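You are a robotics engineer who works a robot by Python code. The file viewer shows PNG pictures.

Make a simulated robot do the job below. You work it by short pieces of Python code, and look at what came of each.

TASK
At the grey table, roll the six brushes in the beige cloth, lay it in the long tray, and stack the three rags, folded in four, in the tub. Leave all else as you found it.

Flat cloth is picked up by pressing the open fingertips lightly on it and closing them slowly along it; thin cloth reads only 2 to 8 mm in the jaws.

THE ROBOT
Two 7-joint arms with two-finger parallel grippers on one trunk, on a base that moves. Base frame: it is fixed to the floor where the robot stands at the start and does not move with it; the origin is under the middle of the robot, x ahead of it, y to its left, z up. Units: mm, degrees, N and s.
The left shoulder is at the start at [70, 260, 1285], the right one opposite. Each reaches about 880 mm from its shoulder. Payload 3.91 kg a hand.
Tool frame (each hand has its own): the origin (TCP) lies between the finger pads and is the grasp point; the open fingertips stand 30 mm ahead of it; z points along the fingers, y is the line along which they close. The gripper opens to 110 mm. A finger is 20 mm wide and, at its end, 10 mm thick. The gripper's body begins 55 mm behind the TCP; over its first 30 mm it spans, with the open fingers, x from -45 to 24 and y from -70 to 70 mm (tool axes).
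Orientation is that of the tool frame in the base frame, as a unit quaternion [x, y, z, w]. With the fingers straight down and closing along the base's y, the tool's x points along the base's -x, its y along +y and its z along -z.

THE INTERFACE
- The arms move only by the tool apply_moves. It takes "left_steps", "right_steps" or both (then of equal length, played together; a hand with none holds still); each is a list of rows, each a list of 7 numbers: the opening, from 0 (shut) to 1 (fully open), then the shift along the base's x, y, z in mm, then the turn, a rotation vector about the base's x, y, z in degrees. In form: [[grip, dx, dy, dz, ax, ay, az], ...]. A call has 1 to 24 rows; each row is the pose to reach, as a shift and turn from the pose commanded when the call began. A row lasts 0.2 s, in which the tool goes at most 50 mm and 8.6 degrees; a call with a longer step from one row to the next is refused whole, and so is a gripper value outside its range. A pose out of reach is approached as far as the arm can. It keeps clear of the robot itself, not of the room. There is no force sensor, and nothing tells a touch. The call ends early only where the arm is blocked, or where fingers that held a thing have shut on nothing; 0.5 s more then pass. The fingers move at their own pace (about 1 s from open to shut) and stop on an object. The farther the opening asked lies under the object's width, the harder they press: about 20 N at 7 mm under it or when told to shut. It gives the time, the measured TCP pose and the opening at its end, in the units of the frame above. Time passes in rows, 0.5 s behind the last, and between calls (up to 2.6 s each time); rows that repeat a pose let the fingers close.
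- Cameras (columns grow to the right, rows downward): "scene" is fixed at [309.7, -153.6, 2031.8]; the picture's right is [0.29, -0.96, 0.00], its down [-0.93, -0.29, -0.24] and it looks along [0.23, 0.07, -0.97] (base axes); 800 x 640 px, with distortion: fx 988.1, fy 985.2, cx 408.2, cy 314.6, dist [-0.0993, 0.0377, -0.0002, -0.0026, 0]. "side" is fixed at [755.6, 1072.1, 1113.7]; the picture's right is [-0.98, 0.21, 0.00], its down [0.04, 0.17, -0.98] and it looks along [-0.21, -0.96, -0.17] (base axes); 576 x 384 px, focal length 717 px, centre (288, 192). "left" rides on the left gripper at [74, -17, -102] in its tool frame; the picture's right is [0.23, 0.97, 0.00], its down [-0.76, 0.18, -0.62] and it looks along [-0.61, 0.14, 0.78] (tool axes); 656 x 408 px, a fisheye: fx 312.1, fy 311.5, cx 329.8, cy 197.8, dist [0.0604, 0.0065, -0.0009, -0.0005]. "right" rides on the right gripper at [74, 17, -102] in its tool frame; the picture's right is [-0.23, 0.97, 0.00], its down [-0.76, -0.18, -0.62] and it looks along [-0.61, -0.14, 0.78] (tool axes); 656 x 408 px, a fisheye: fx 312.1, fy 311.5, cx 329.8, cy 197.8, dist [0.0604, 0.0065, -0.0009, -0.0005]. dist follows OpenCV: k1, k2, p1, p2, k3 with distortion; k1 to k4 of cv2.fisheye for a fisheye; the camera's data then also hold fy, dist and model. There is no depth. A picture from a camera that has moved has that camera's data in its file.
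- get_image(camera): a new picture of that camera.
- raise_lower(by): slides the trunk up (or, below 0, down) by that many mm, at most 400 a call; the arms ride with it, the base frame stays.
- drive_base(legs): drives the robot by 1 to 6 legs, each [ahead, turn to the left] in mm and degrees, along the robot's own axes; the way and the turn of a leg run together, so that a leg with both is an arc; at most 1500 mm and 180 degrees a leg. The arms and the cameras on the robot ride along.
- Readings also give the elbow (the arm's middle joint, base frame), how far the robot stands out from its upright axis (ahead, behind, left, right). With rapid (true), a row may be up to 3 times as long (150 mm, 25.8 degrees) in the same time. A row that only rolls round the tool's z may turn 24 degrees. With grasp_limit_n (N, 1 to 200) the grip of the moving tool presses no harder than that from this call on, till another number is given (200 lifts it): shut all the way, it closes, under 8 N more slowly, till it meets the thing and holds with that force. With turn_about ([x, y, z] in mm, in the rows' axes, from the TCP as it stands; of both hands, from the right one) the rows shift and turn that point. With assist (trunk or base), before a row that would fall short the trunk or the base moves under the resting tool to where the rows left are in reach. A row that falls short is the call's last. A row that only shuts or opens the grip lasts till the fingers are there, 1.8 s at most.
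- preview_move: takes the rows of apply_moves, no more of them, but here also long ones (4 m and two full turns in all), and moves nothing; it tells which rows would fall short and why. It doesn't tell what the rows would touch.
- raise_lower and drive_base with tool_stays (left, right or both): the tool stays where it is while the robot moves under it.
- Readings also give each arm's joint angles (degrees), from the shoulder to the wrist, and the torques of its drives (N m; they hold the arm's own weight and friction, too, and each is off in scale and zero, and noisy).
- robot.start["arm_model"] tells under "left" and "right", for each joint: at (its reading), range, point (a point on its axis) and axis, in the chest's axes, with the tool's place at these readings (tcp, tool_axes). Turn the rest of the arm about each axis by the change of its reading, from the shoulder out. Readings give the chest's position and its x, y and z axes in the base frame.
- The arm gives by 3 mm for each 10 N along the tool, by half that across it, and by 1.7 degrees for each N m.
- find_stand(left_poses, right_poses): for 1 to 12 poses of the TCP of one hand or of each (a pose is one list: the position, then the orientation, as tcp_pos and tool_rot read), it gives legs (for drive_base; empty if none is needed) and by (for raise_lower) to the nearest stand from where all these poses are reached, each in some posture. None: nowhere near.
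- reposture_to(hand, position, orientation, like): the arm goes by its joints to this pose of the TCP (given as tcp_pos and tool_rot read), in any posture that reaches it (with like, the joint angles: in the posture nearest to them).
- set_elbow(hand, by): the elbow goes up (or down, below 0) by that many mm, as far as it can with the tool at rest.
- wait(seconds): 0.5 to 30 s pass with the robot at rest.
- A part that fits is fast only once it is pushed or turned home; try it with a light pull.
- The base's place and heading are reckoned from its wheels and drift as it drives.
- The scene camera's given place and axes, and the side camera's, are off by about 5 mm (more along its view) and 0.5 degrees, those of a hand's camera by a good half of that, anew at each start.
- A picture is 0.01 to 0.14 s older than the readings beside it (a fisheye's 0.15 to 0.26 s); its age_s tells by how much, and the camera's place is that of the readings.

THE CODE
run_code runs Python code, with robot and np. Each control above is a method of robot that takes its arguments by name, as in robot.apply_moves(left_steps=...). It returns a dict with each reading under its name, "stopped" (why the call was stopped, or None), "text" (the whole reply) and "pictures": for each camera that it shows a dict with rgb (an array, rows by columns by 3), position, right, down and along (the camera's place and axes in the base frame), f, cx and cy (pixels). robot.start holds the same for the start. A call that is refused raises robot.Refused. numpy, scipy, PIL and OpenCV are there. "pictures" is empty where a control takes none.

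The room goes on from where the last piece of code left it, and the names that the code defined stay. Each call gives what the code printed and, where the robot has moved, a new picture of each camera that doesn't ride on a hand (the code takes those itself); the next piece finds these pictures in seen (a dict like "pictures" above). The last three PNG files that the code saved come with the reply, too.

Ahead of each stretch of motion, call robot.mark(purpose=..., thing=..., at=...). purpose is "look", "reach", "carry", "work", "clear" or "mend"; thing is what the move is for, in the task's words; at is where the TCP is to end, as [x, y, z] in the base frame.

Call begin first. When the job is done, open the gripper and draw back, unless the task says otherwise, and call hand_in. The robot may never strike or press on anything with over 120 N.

Request:
begin()

```text
The code runs in /workdir/runs/start0.
t: 0.0
left_tcp_pos: [641.3, 65.4, 971.2]
left_tool_rot: [0.001, 1.0, 0.0, 0.0]
left_opening: 110.0
left_joint angles: [47.6, -14.2, -12.2, 64.1, -0.8, -113.3, 19.4]
left_joint torques: [23.29, -6.18, 0.42, 8.53, -0.04, -0.19, -0.01]
left_elbow: [360.0, 161.0, 1061.0]
right_tcp_pos: [472.7, -294.7, 930.6]
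right_tool_rot: [0.0, 1.0, 0.0, 0.0]
right_opening: 110.0
right_joint angles: [86.7, 42.2, -105.4, 108.4, -74.0, -7.9, 155.4]
right_joint torques: [28.56, -1.29, 4.84, 1.24, 0.26, 0.03, 0.11]
right_elbow: [369.0, -492.0, 1260.0]
trunk travel left (down, up): [-795.0, 145.0]
robot x, y, heading: [0.5, 1.8, -0.1]
stands out: [690.0, 280.0, 330.0, 570.0]
chest position: [0.3, -0.2, 1291.2]
chest axes: [[1.0, 0.0, -0.0002], [0.0, 1.0, 0.0002], [0.0002, -0.0002, 1.0]]
at 0 s; pictures: scene, side
```

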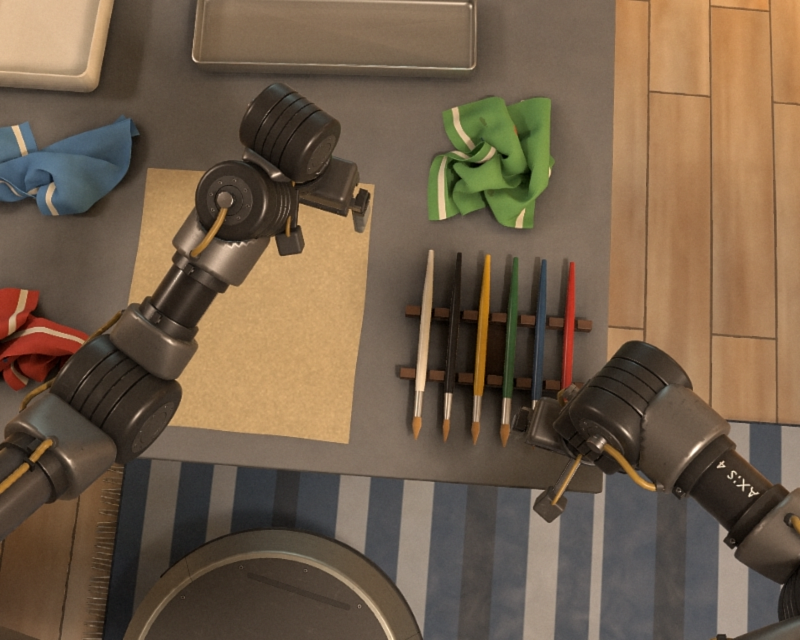

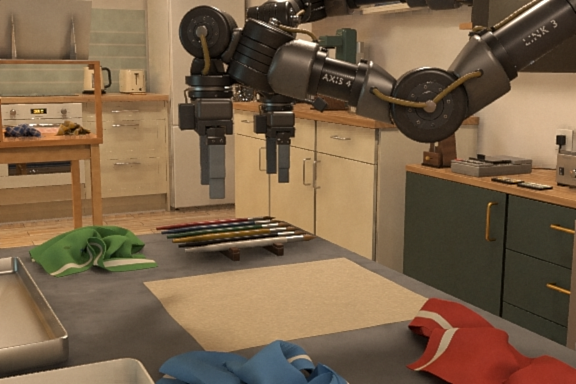

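```python
import cv2, numpy as np
from PIL import Image
print(robot.start.keys())
P={}
for c in ['scene','side','left','right']:
    r=robot.get_image(camera=c)
    p=r['pictures'][c]; P[c]=p
    print(c,{k:v for k,v in p.items() if k!='rgb'})
Image.fromarray(P['scene']['rgb']).resize((1600,1280),Image.LANCZOS).save('s.png')
Image.fromarray(P['left']['rgb']).resize((1312,816),Image.LANCZOS).save('l.png')
Image.fromarray(P['right']['rgb']).resize((1312,816),Image.LANCZOS).save('r.png')
print(robot.start['arm_model'])
```

```text
dict_keys(['stopped', 'text', 't', 'left_tcp_pos', 'left_tool_rot', 'left_opening', 'left_joint angles', 'left_joint torques', 'left_elbow', 'right_tcp_pos', 'right_tool_rot', 'right_opening', 'right_joint angles', 'right_joint torques', 'right_elbow', 'trunk travel left (down, up)', 'robot x, y, heading', 'stands out', 'chest position', 'chest axes', 'pictures', 'arm_model'])
scene {'position': array([ 309.7, -153.6, 2031.8]), 'right': array([ 0.2949, -0.9555,  0.    ]), 'down': array([-0.9267, -0.2861, -0.2436]), 'along': array([ 0.2327,  0.0718, -0.9699]), 'f': 988.1, 'cx': 408.2, 'cy': 314.6, 'fy': 985.2, 'dist': array([-0.0993,  0.0377, -0.0002, -0.0026,  0.    ]), 'model': 'radial', 'age_s': 0.12}
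side {'position': array([ 755.6, 1072.1, 1113.7]), 'right': array([-0.9775,  0.2108,  0.    ]), 'down': array([ 0.0367,  0.1703, -0.9847]), 'along': array([-0.2076, -0.9626, -0.1742]), 'f': 716.6, 'cx': 288.0, 'cy': 192.0, 'age_s': 0.132}
left {'position': array([ 567.3,   47.9, 1073.5]), 'right': array([-2.267e-01,  9.740e-01,  6.000e-04]), 'down': array([0.7624, 0.177 , 0.6225]), 'along': array([ 0.6062,  0.1415, -0.7826]), 'f': 312.1, 'cx': 329.8, 'cy': 197.8, 'fy': 311.5, 'dist': array([ 0.0604,  0.0065, -0.0009, -0.0005]), 'model': 'fisheye', 'age_s': 0.221}
right {'position': array([ 398.9, -277.2, 1032.9]), 'right': array([ 2.269e-01,  9.739e-01, -8.000e-04]), 'down': array([ 0.7625, -0.1772,  0.6223]), 'along': array([ 0.606 , -0.1419, -0.7828]), 'f': 312.1, 'cx': 329.8, 'cy': 197.8, 'fy': 311.5, 'dist': array([ 0.0604,  0.0065, -0.0009, -0.0005]), 'model': 'fisheye', 'age_s': 0.227}
{'left': {'at': [47.62, -14.21, -12.19, 64.09, -0.84, -113.29, 19.36], 'range': [[-66.0, 170.0], [-23.0, 147.0], [-147.0, 147.0], [2.0, 144.0], [-84.0, 84.0], [-115.0, 115.0], [-172.0, 172.0]], 'point': [[69.7, 188.0, -5.9], [69.7, 260.4, -6.0], [151.0, 232.5, -80.1], [360.0, 161.1, -229.7], [573.7, 89.4, -166.3], [640.8, 65.7, -135.7], [640.9, 65.7, -190.7]], 'axis': [[0.0, -1.0, 0.0002], [0.6739, 0.0001, 0.7388], [-0.7162, 0.2456, 0.6533], [-0.3196, -0.9475, 0.0058], [-0.3732, 0.1315, 0.9184], [-0.3323, -0.9432, 0.0], [-0.0003, 0.0001, 1.0]], 'slides': [False, False, False, False, False, False, False], 'tcp': [640.9, 65.7, -325.7], 'tool_axes': [[-1.0, 0.001, -0.0003], [0.001, 1.0, -0.0001], [0.0003, -0.0001, -1.0]]}, 'right': {'at': [86.66, 42.23, -105.42, 108.37, -73.97, -7.86, 155.39], 'range': [[-66.0, 170.0], [-23.0, 147.0], [-147.0, 147.0], [2.0, 144.0], [-84.0, 84.0], [-115.0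, 115.0], [-172.0, 172.0]], 'point': [[69.7, -187.6, -5.9], [69.7, -259.9, -5.9], [153.7, -336.2, -10.7], [369.0, -492.1, -31.5], [481.9, -298.6, -99.4], [472.3, -294.2, -176.2], [472.3, -294.3, -231.2]], 'axis': [[0.0, -1.0, 0.0002], [-0.0581, -0.0002, -0.9983], [0.7392, -0.6721, -0.0429], [0.2344, 0.1971, 0.9519], [0.9005, -0.4129, -0.1363], [0.4167, 0.909, -0.0008], [0.0001, -0.0009, -1.0]], 'slides': [False, False, False, False, False, False, False], 'tcp': [472.3, -294.4, -366.2], 'tool_axes': [[-1.0, 0.0003, -0.0001], [0.0003, 1.0, -0.0009], [0.0001, -0.0009, -1.0]]}}
at 0 s; pictures: s.png, l.png, r.png
```

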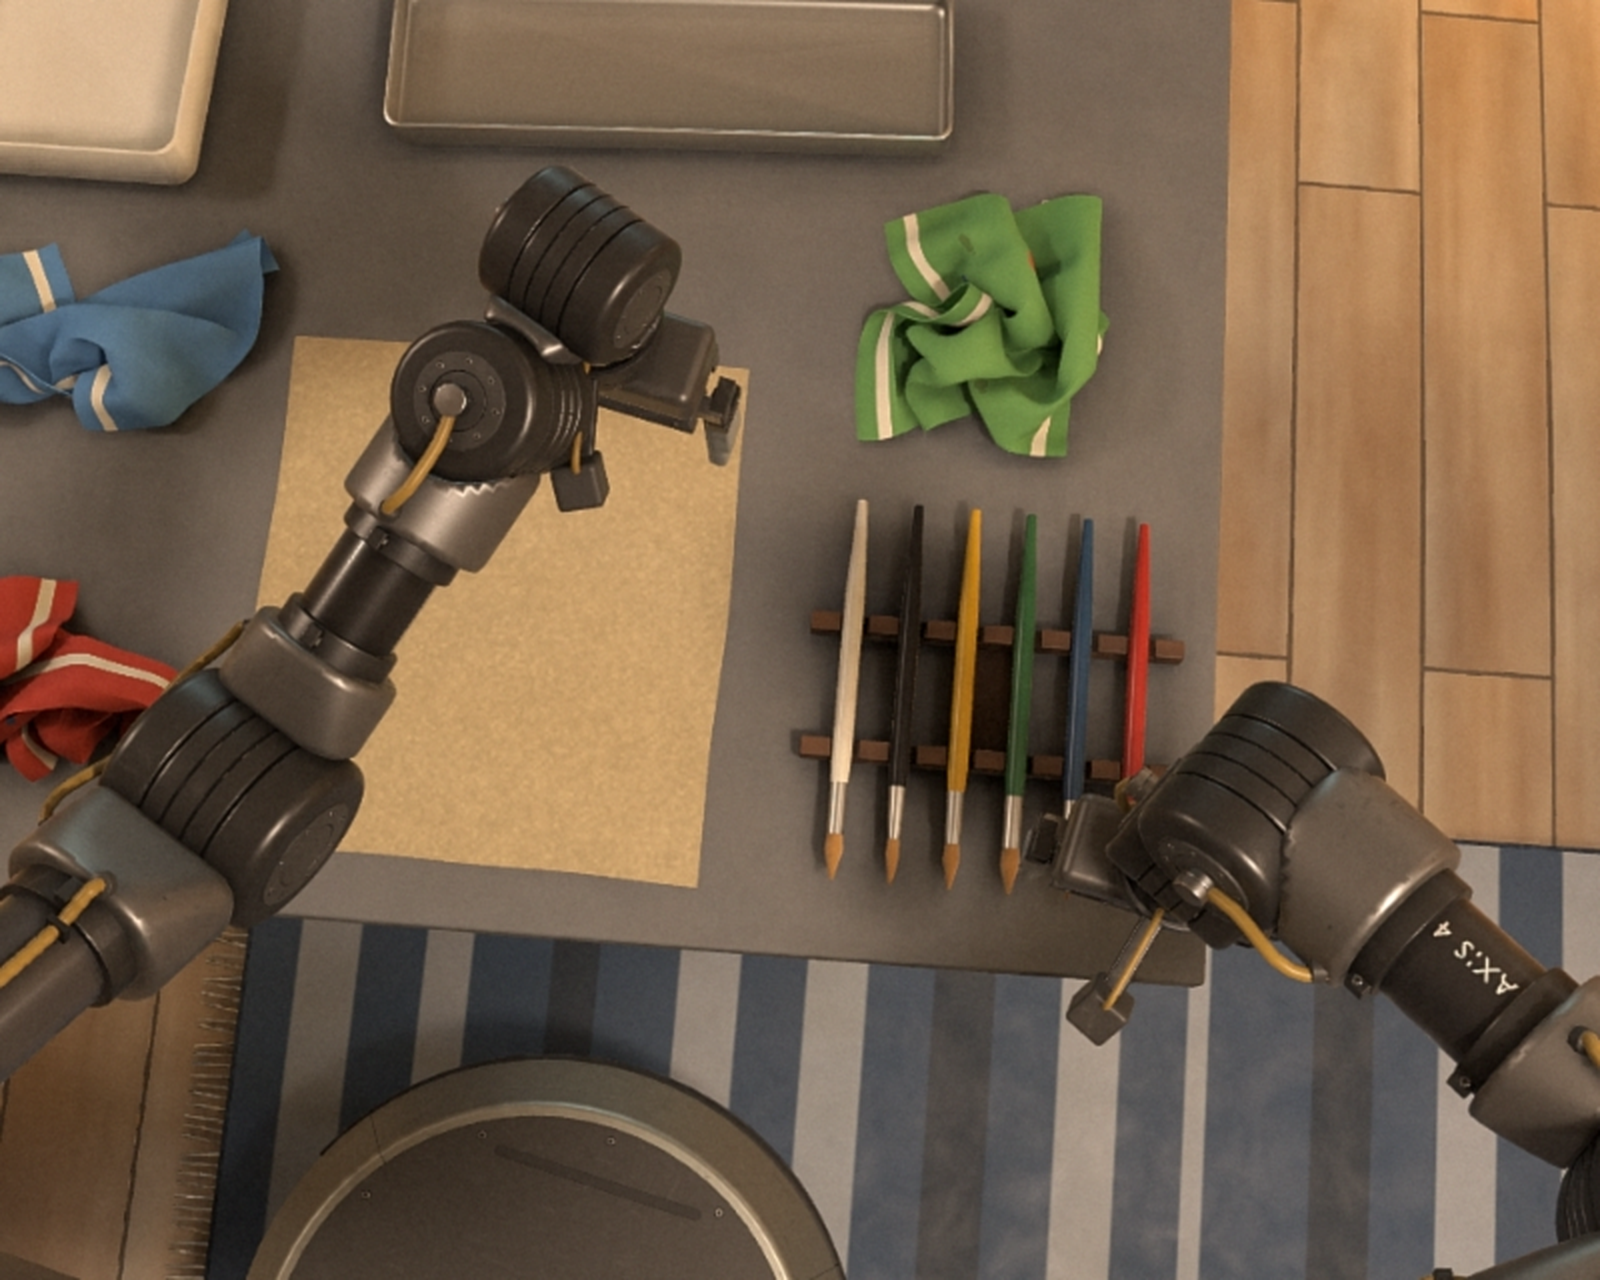

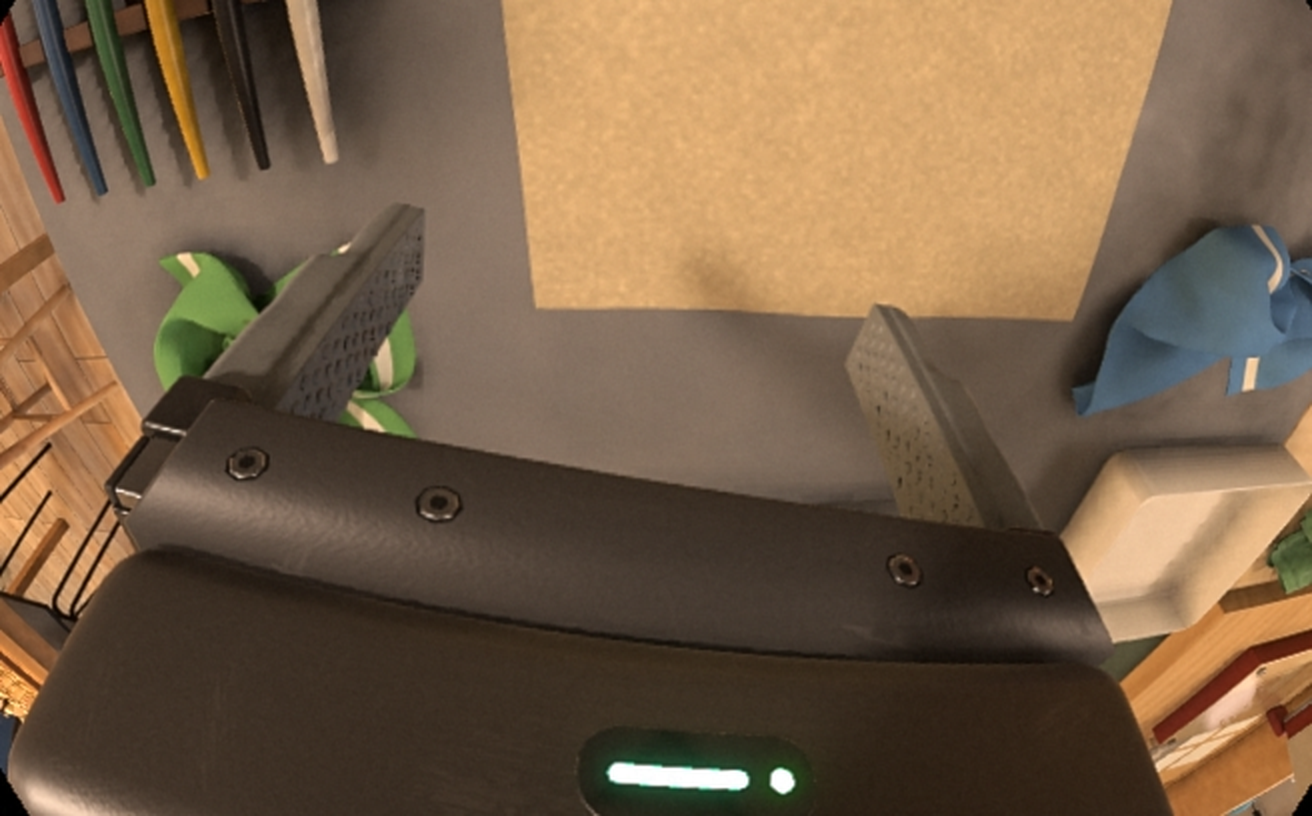

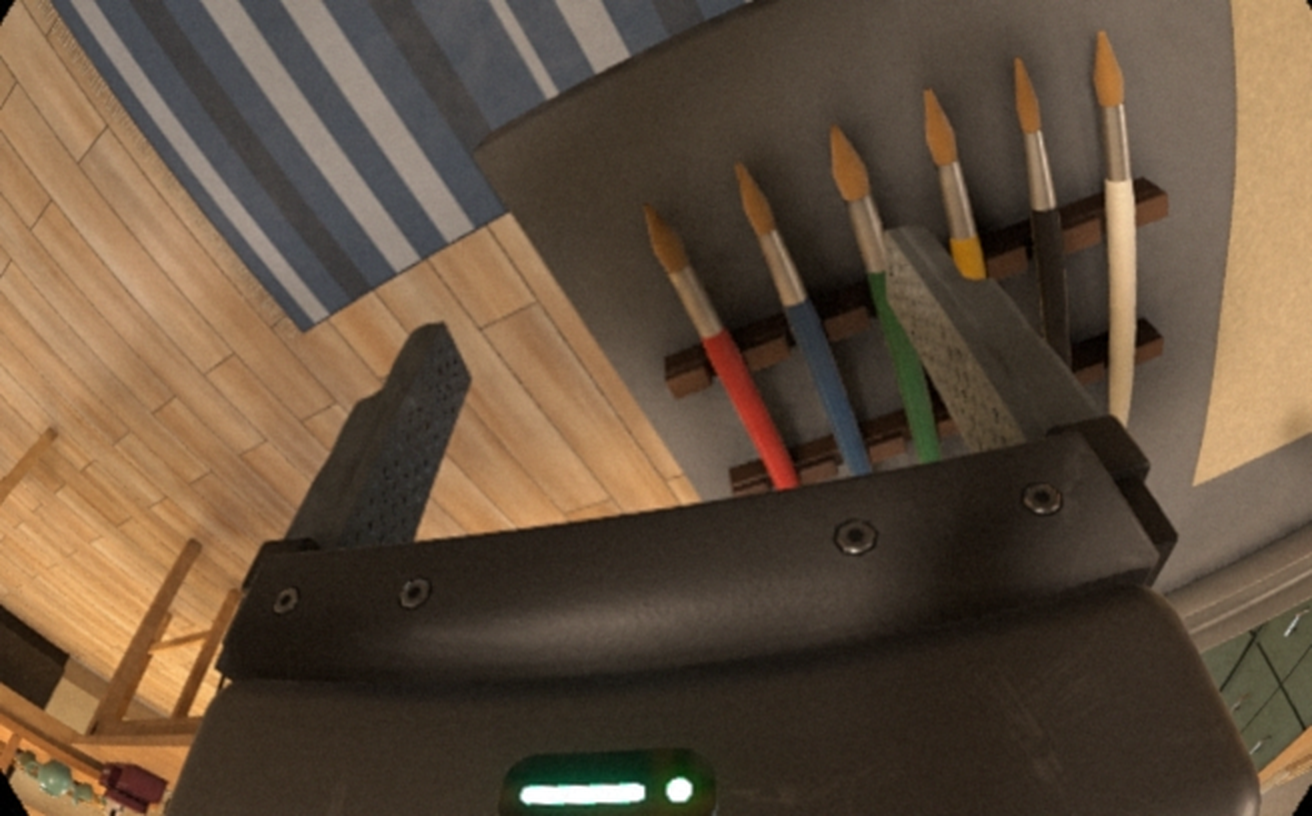

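```python
from scipy.spatial.transform import Rotation as Rot
np.set_printoptions(precision=1,suppress=True,linewidth=160)
def Kof(p): return np.array([[p['f'],0,p['cx']],[0,p.get('fy',p['f']),p['cy']],[0,0,1.]])
def Rof(p): return np.array([p['right'],p['down'],p['along']])
def ray(p,u,v):
    pt=np.array([[[u,v]]],float)
    m=p.get('model')
    if m=='fisheye': n=cv2.fisheye.undistortPoints(pt,Kof(p),np.array(p['dist'],float))[0,0]
    elif m=='radial': n=cv2.undistortPoints(pt,Kof(p),np.array(p['dist'],float))[0,0]
    else: n=np.array([(u-p['cx'])/p['f'],(v-p['cy'])/p['f']])
    d=Rof(p).T@np.array([n[0],n[1],1.]); return np.array(p['position'],float),d/np.linalg.norm(d)
def onz(p,u,v,z):
    o,d=ray(p,u,v); return o+d*(z-o[2])/d[2]
def proj(p,X):
    X=np.atleast_2d(np.array(X,float)); c=(X-np.array(p['position']))@Rof(p).T
    m=p.get('model')
    if m=='fisheye':
        r=np.hypot(c[:,0],c[:,1])+1e-9; th=np.arctan2(r,c[:,2]); k=p['dist']
        td=th*(1+k[0]*th**2+k[1]*th**4+k[2]*th**6+k[3]*th**8)
        return np.stack([p['cx']+p['f']*td*c[:,0]/r,p['cy']+p['fy']*td*c[:,1]/r],1)
    if m=='radial':
        return cv2.projectPoints(c,np.zeros(3),np.zeros(3),Kof(p),np.array(p['dist'],float))[0][:,0]
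    return np.stack([p['cx']+p['f']*c[:,0]/c[:,2],p['cy']+p['f']*c[:,1]/c[:,2]],1)
def tri(*obs):
    A=np.zeros((3,3));b=np.zeros(3);rs=[]
    for p,u,v in obs:
        o,d=ray(p,u,v);M=np.eye(3)-np.outer(d,d);A+=M;b+=M@o;rs.append((o,d))
    X=np.linalg.solve(A,b)
    return X,np.array([np.linalg.norm(np.cross(X-o,d)) for o,d in rs])
def crop(p,x0,y0,x1,y1,s,name):
    im=Image.fromarray(p['rgb'][y0:y1,x0:x1]).resize(((x1-x0)*s,(y1-y0)*s),Image.BICUBIC); im.save(name)
S,D,L,R=P['scene'],P['side'],P['left'],P['right']
h=lambda a:(a-0.5)/2
print('far right corner',tri((S,h(749),h(369)),(D,143.5,282),(L,h(535),h(307)),(R,h(1194),h(486))))
print(' LR',tri((L,h(535),h(307)),(R,h(1194),h(486))))
print('far left',tri((S,h(296),h(337)),(L,h(1074),h(320))))
print('near right',tri((S,h(697),h(886)),(D,345,257.5)))
print('white tip',tri((S,h(831),h(880)),(R,h(1102),h(31))), tri((S,h(863),h(500)),(L,h(332),h(162))))
print('red end',tri((S,h(1145),h(524)),(L,h(60),h(202))))
print('table corner',tri((S,h(1203),h(985)),(R,h(474),h(149))))
Image.fromarray(D['rgb']).resize((1728,1152),Image.LANCZOS).save('d.png')
```

```text
far right corner (array([750.1,  28.7, 797.6]), array([14.1,  0.7, 12.4,  4. ]))
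 LR (array([735.3,  21.9, 804.2]), array([0.9, 0.9]))
far left (array([691.6, 341.2, 777.1]), array([11.7, 11.7]))
near right (array([422.3, -38.7, 798.7]), array([3.3, 3.3]))
white tip (array([ 446.5, -118.2,  808.5]), array([6.1, 6.1])) (array([675.4, -69.6, 833.3]), array([11.6, 11.6]))
red end (array([ 716. , -246.2,  825.8]), array([11.4, 11.4]))
table corner (array([ 453.4, -362.3,  790.5]), array([6.5, 6.5]))
at 0 s; pictures: d.png
```

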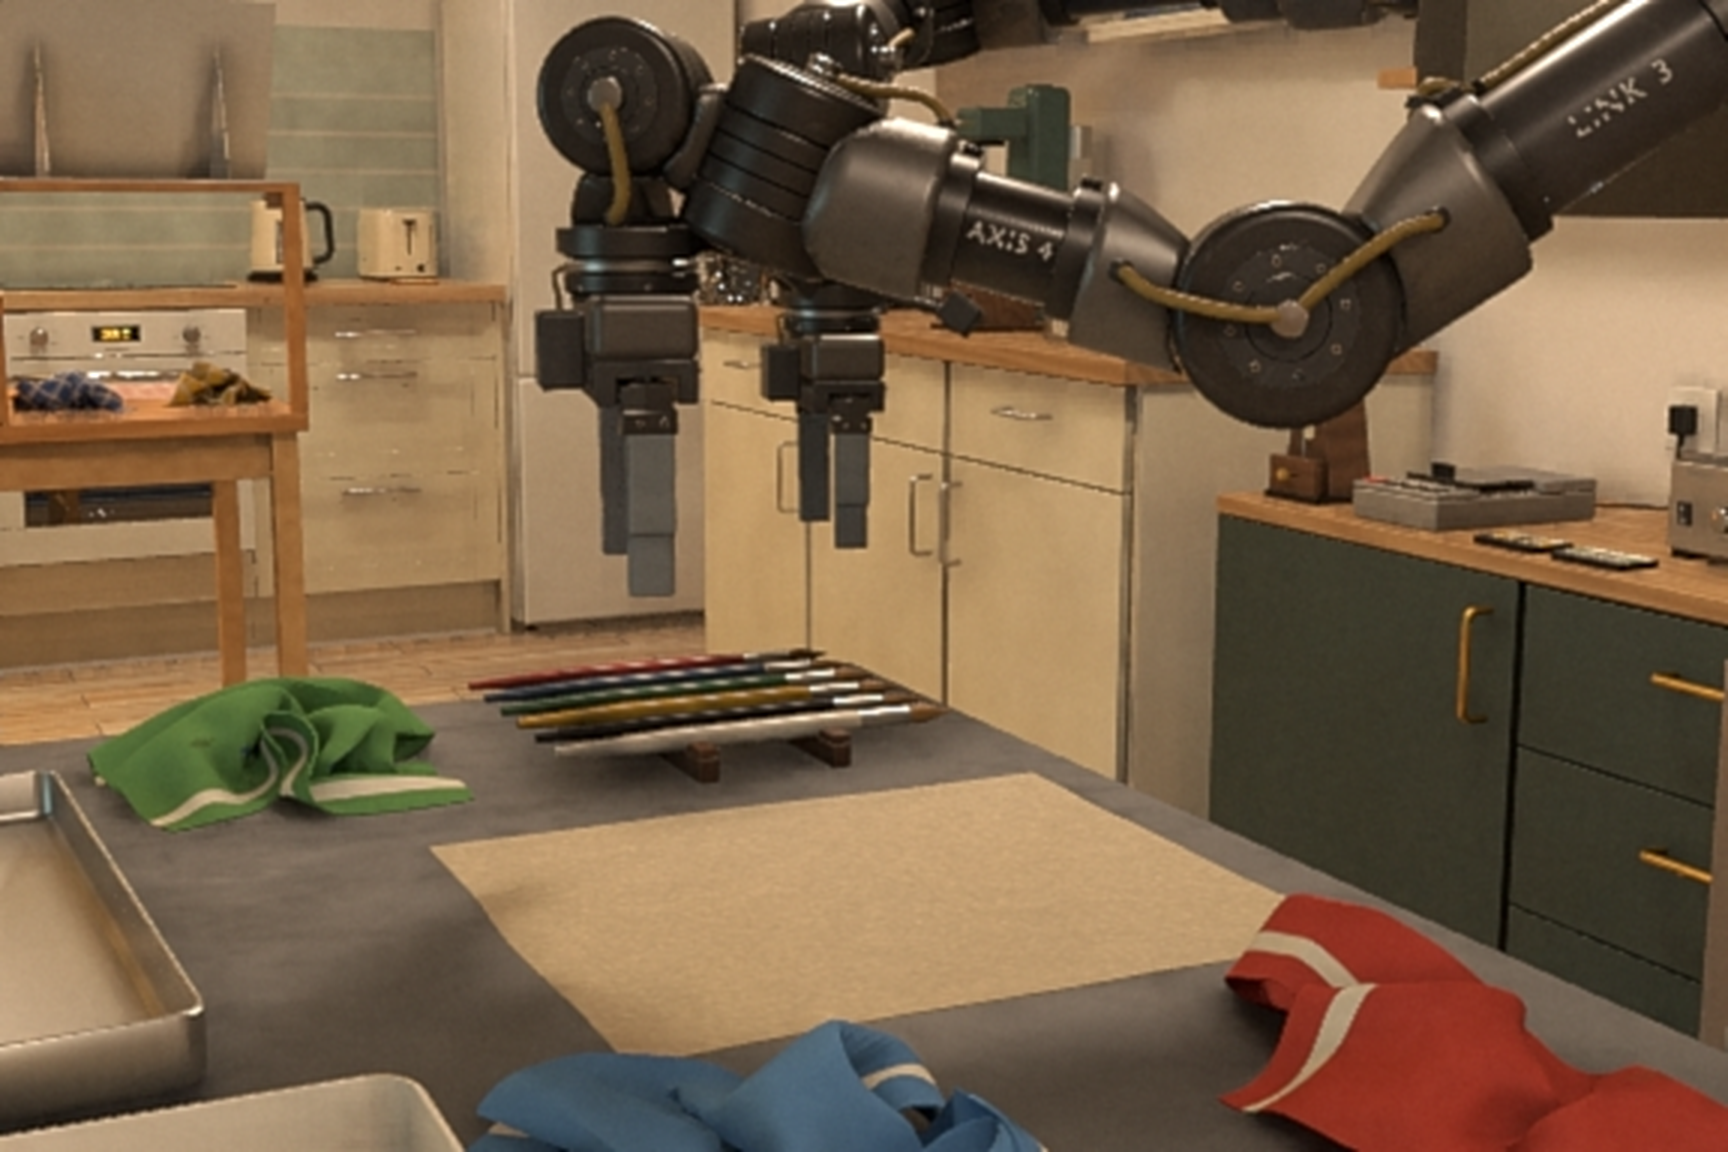

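```python
from PIL import ImageDraw
def crop(p,x0,y0,x1,y1,s,name,grid=10,pts=None):
    rgb=p['rgb'] if isinstance(p,dict) else p
    im=Image.fromarray(rgb[y0:y1,x0:x1]).resize(((x1-x0)*s,(y1-y0)*s),Image.BICUBIC)
    d=ImageDraw.Draw(im)
    if grid:
        for x in range((x0//grid+1)*grid,x1,grid):
            X=(x-x0+.5)*s; d.line([(X,0),(X,8)],fill=(255,255,0))
            if x%(2*grid)==0: d.text((X+2,8),str(x),fill=(255,255,0))
        for y in range((y0//grid+1)*grid,y1,grid):
            Y=(y-y0+.5)*s; d.line([(0,Y),(8,Y)],fill=(255,255,0))
            if y%(2*grid)==0: d.text((10,Y-4),str(y),fill=(255,255,0))
    if pts is not None:
        for q in pts:
            X=(q[0]-x0+.5)*s;Y=(q[1]-y0+.5)*s
            d.line([(X-6,Y),(X+6,Y)],fill=(255,0,255));d.line([(X,Y-6),(X,Y+6)],fill=(255,0,255))
    im.save(name)
def avg(c,n=6):
    ps=[robot.get_image(camera=c)['pictures'][c] for i in range(n)]
    p=dict(ps[-1]); p['rgb']=np.mean([q['rgb'].astype(float) for q in ps],0).round().astype(np.uint8); return p
S,D,L,R=[avg(c) for c in ['scene','side','left','right']]
def tips(pos,rot,op):
    M=Rot.from_quat(rot).as_matrix(); out=[]
    for sy in(1,-1):
        for x in (10,-10):
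            for y in (op/2,op/2+10):
                out.append(np.array(pos)+M@np.array([x,sy*y,30]))
    return np.array(out)
st=robot.start
TL=tips(st['left_tcp_pos'],st['left_tool_rot'],110);TR=tips(st['right_tcp_pos'],st['right_tool_rot'],110)
crop(D,140,120,360,300,7,'a.png',pts=proj(D,np.vstack([TL,TR])))
crop(S,330,170,610,500,5,'b.png',pts=proj(S,np.vstack([TL,TR])))
crop(L,0,0,656,300,3,'c.png',pts=proj(L,TL),grid=20)
```

```text
at 0 s; pictures: a.png, b.png, c.png
```

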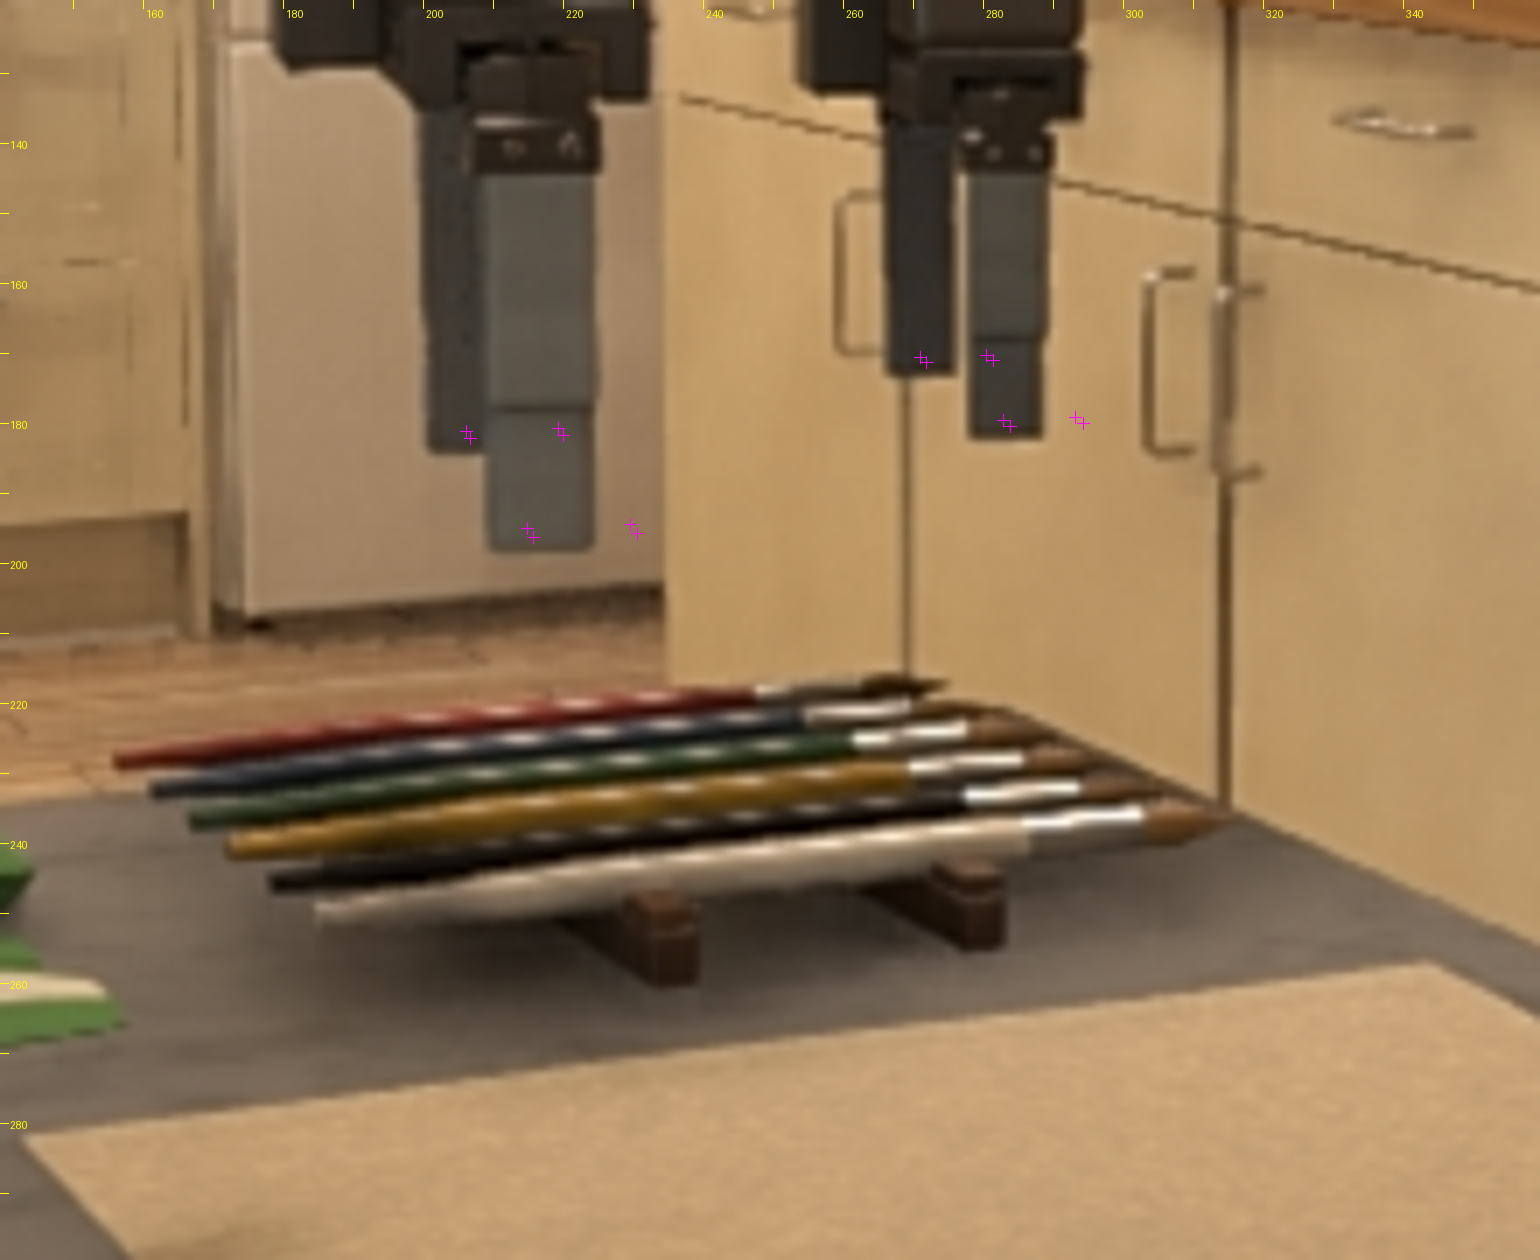

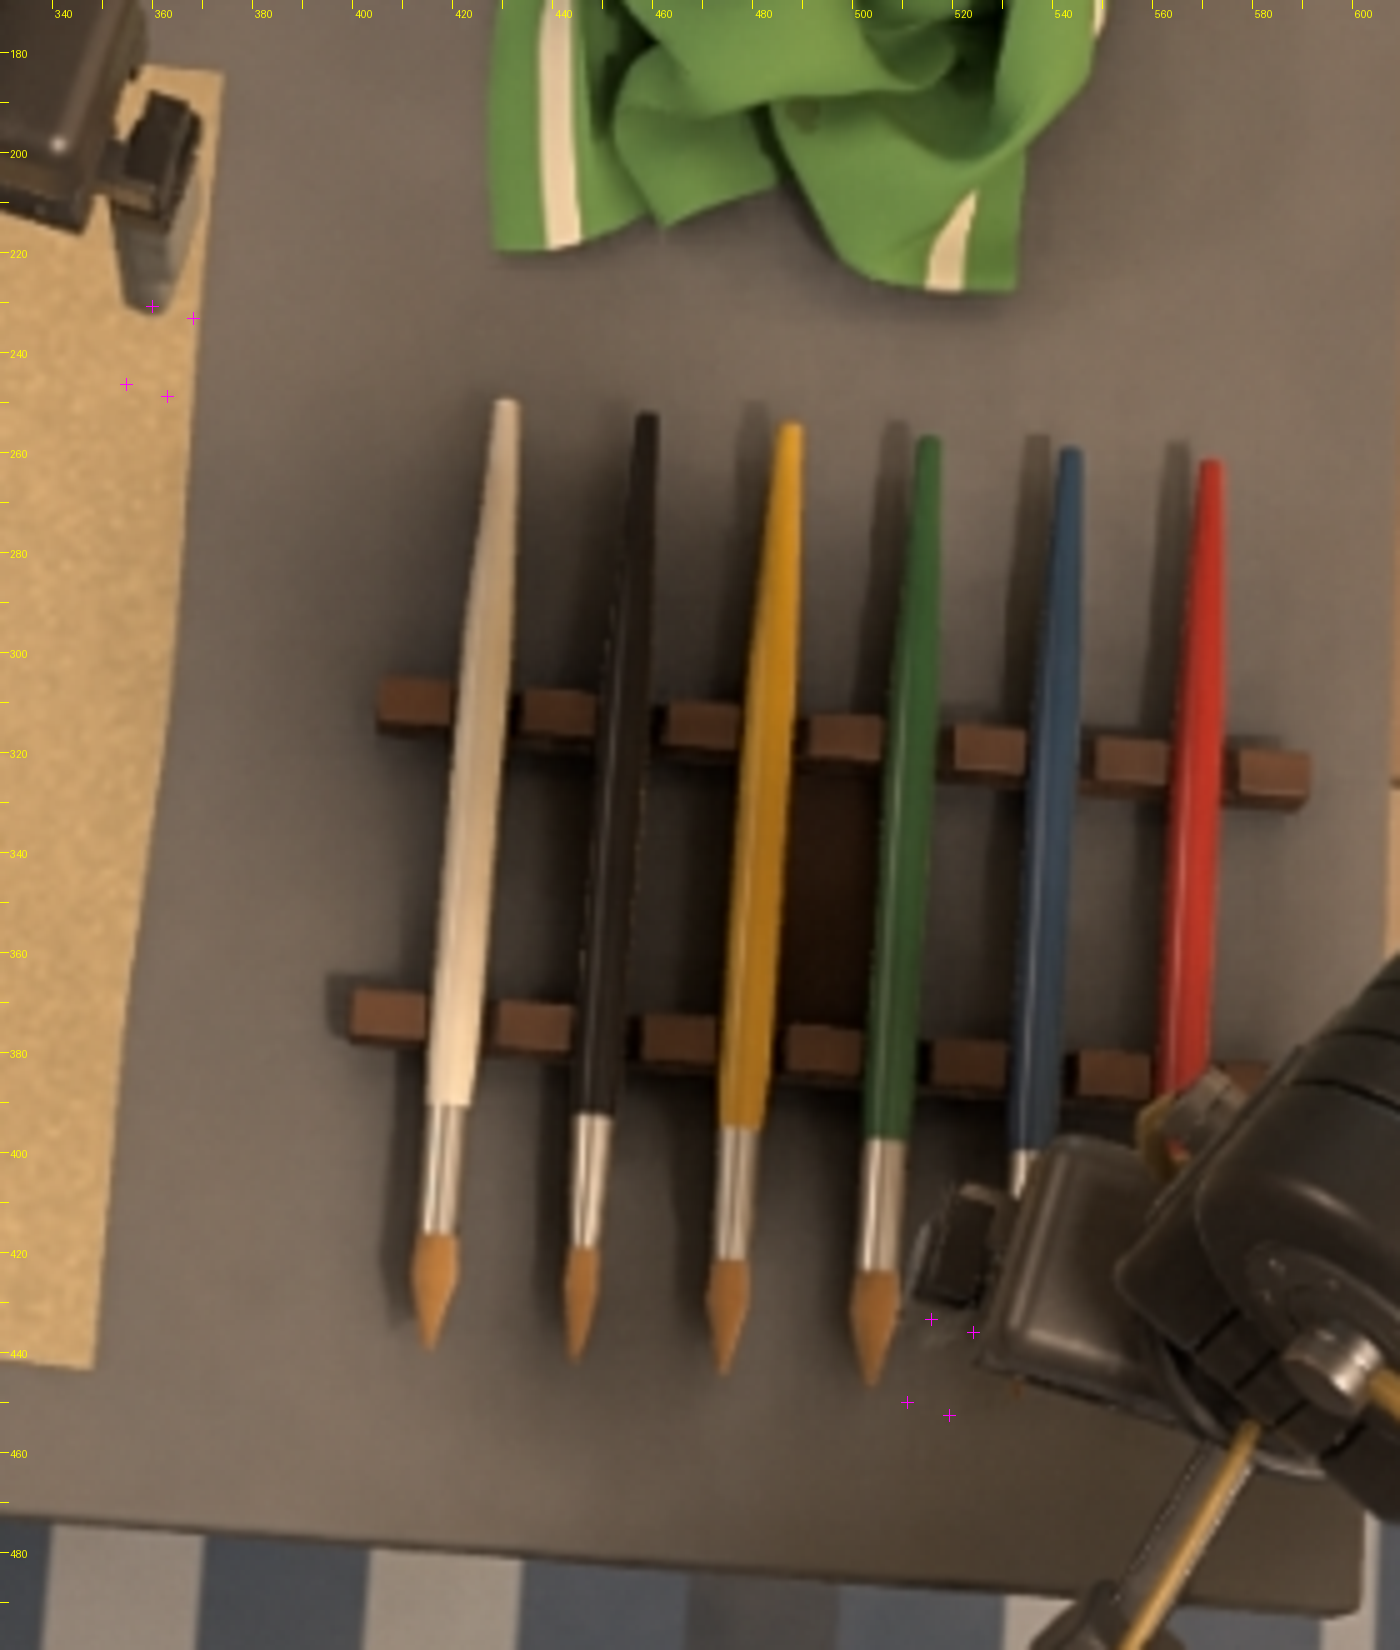

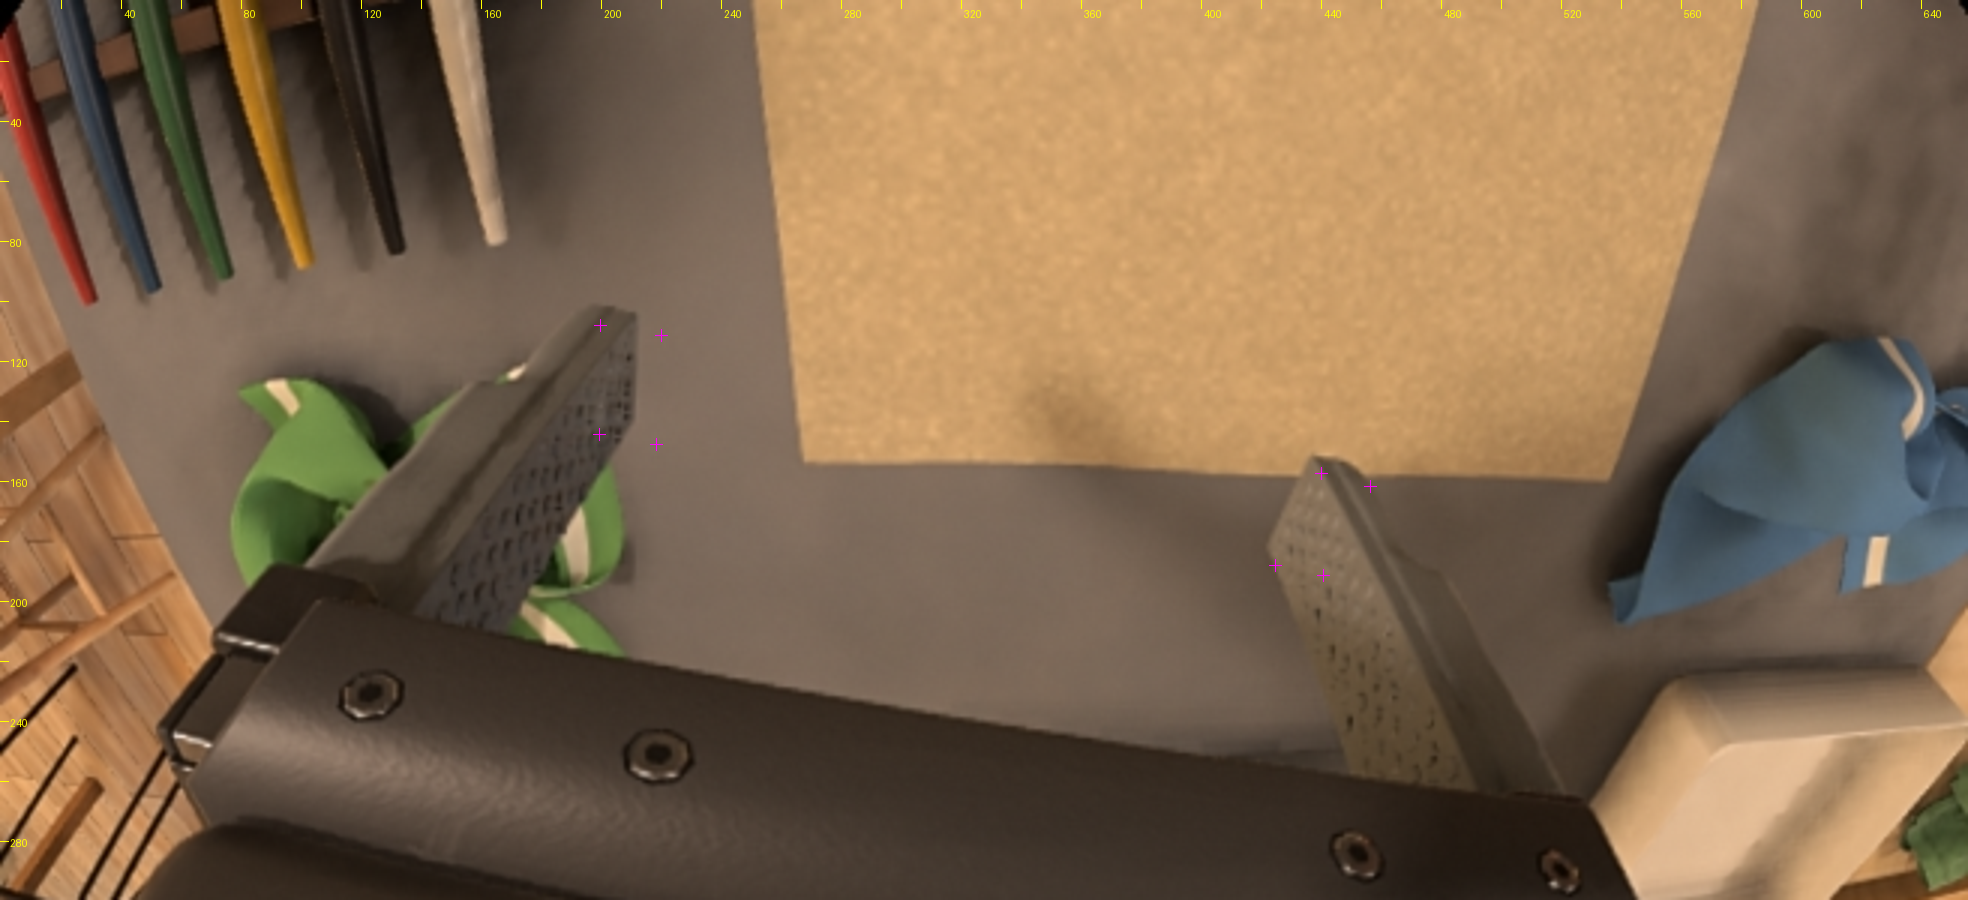

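```python
crop(R,200,0,656,280,4,'a.png',pts=proj(R,TR),grid=10)
crop(S,0,0,300,240,5,'b.png')
crop(S,0,240,300,480,5,'c.png')
```

```text
at 0 s; pictures: a.png, b.png, c.png
```

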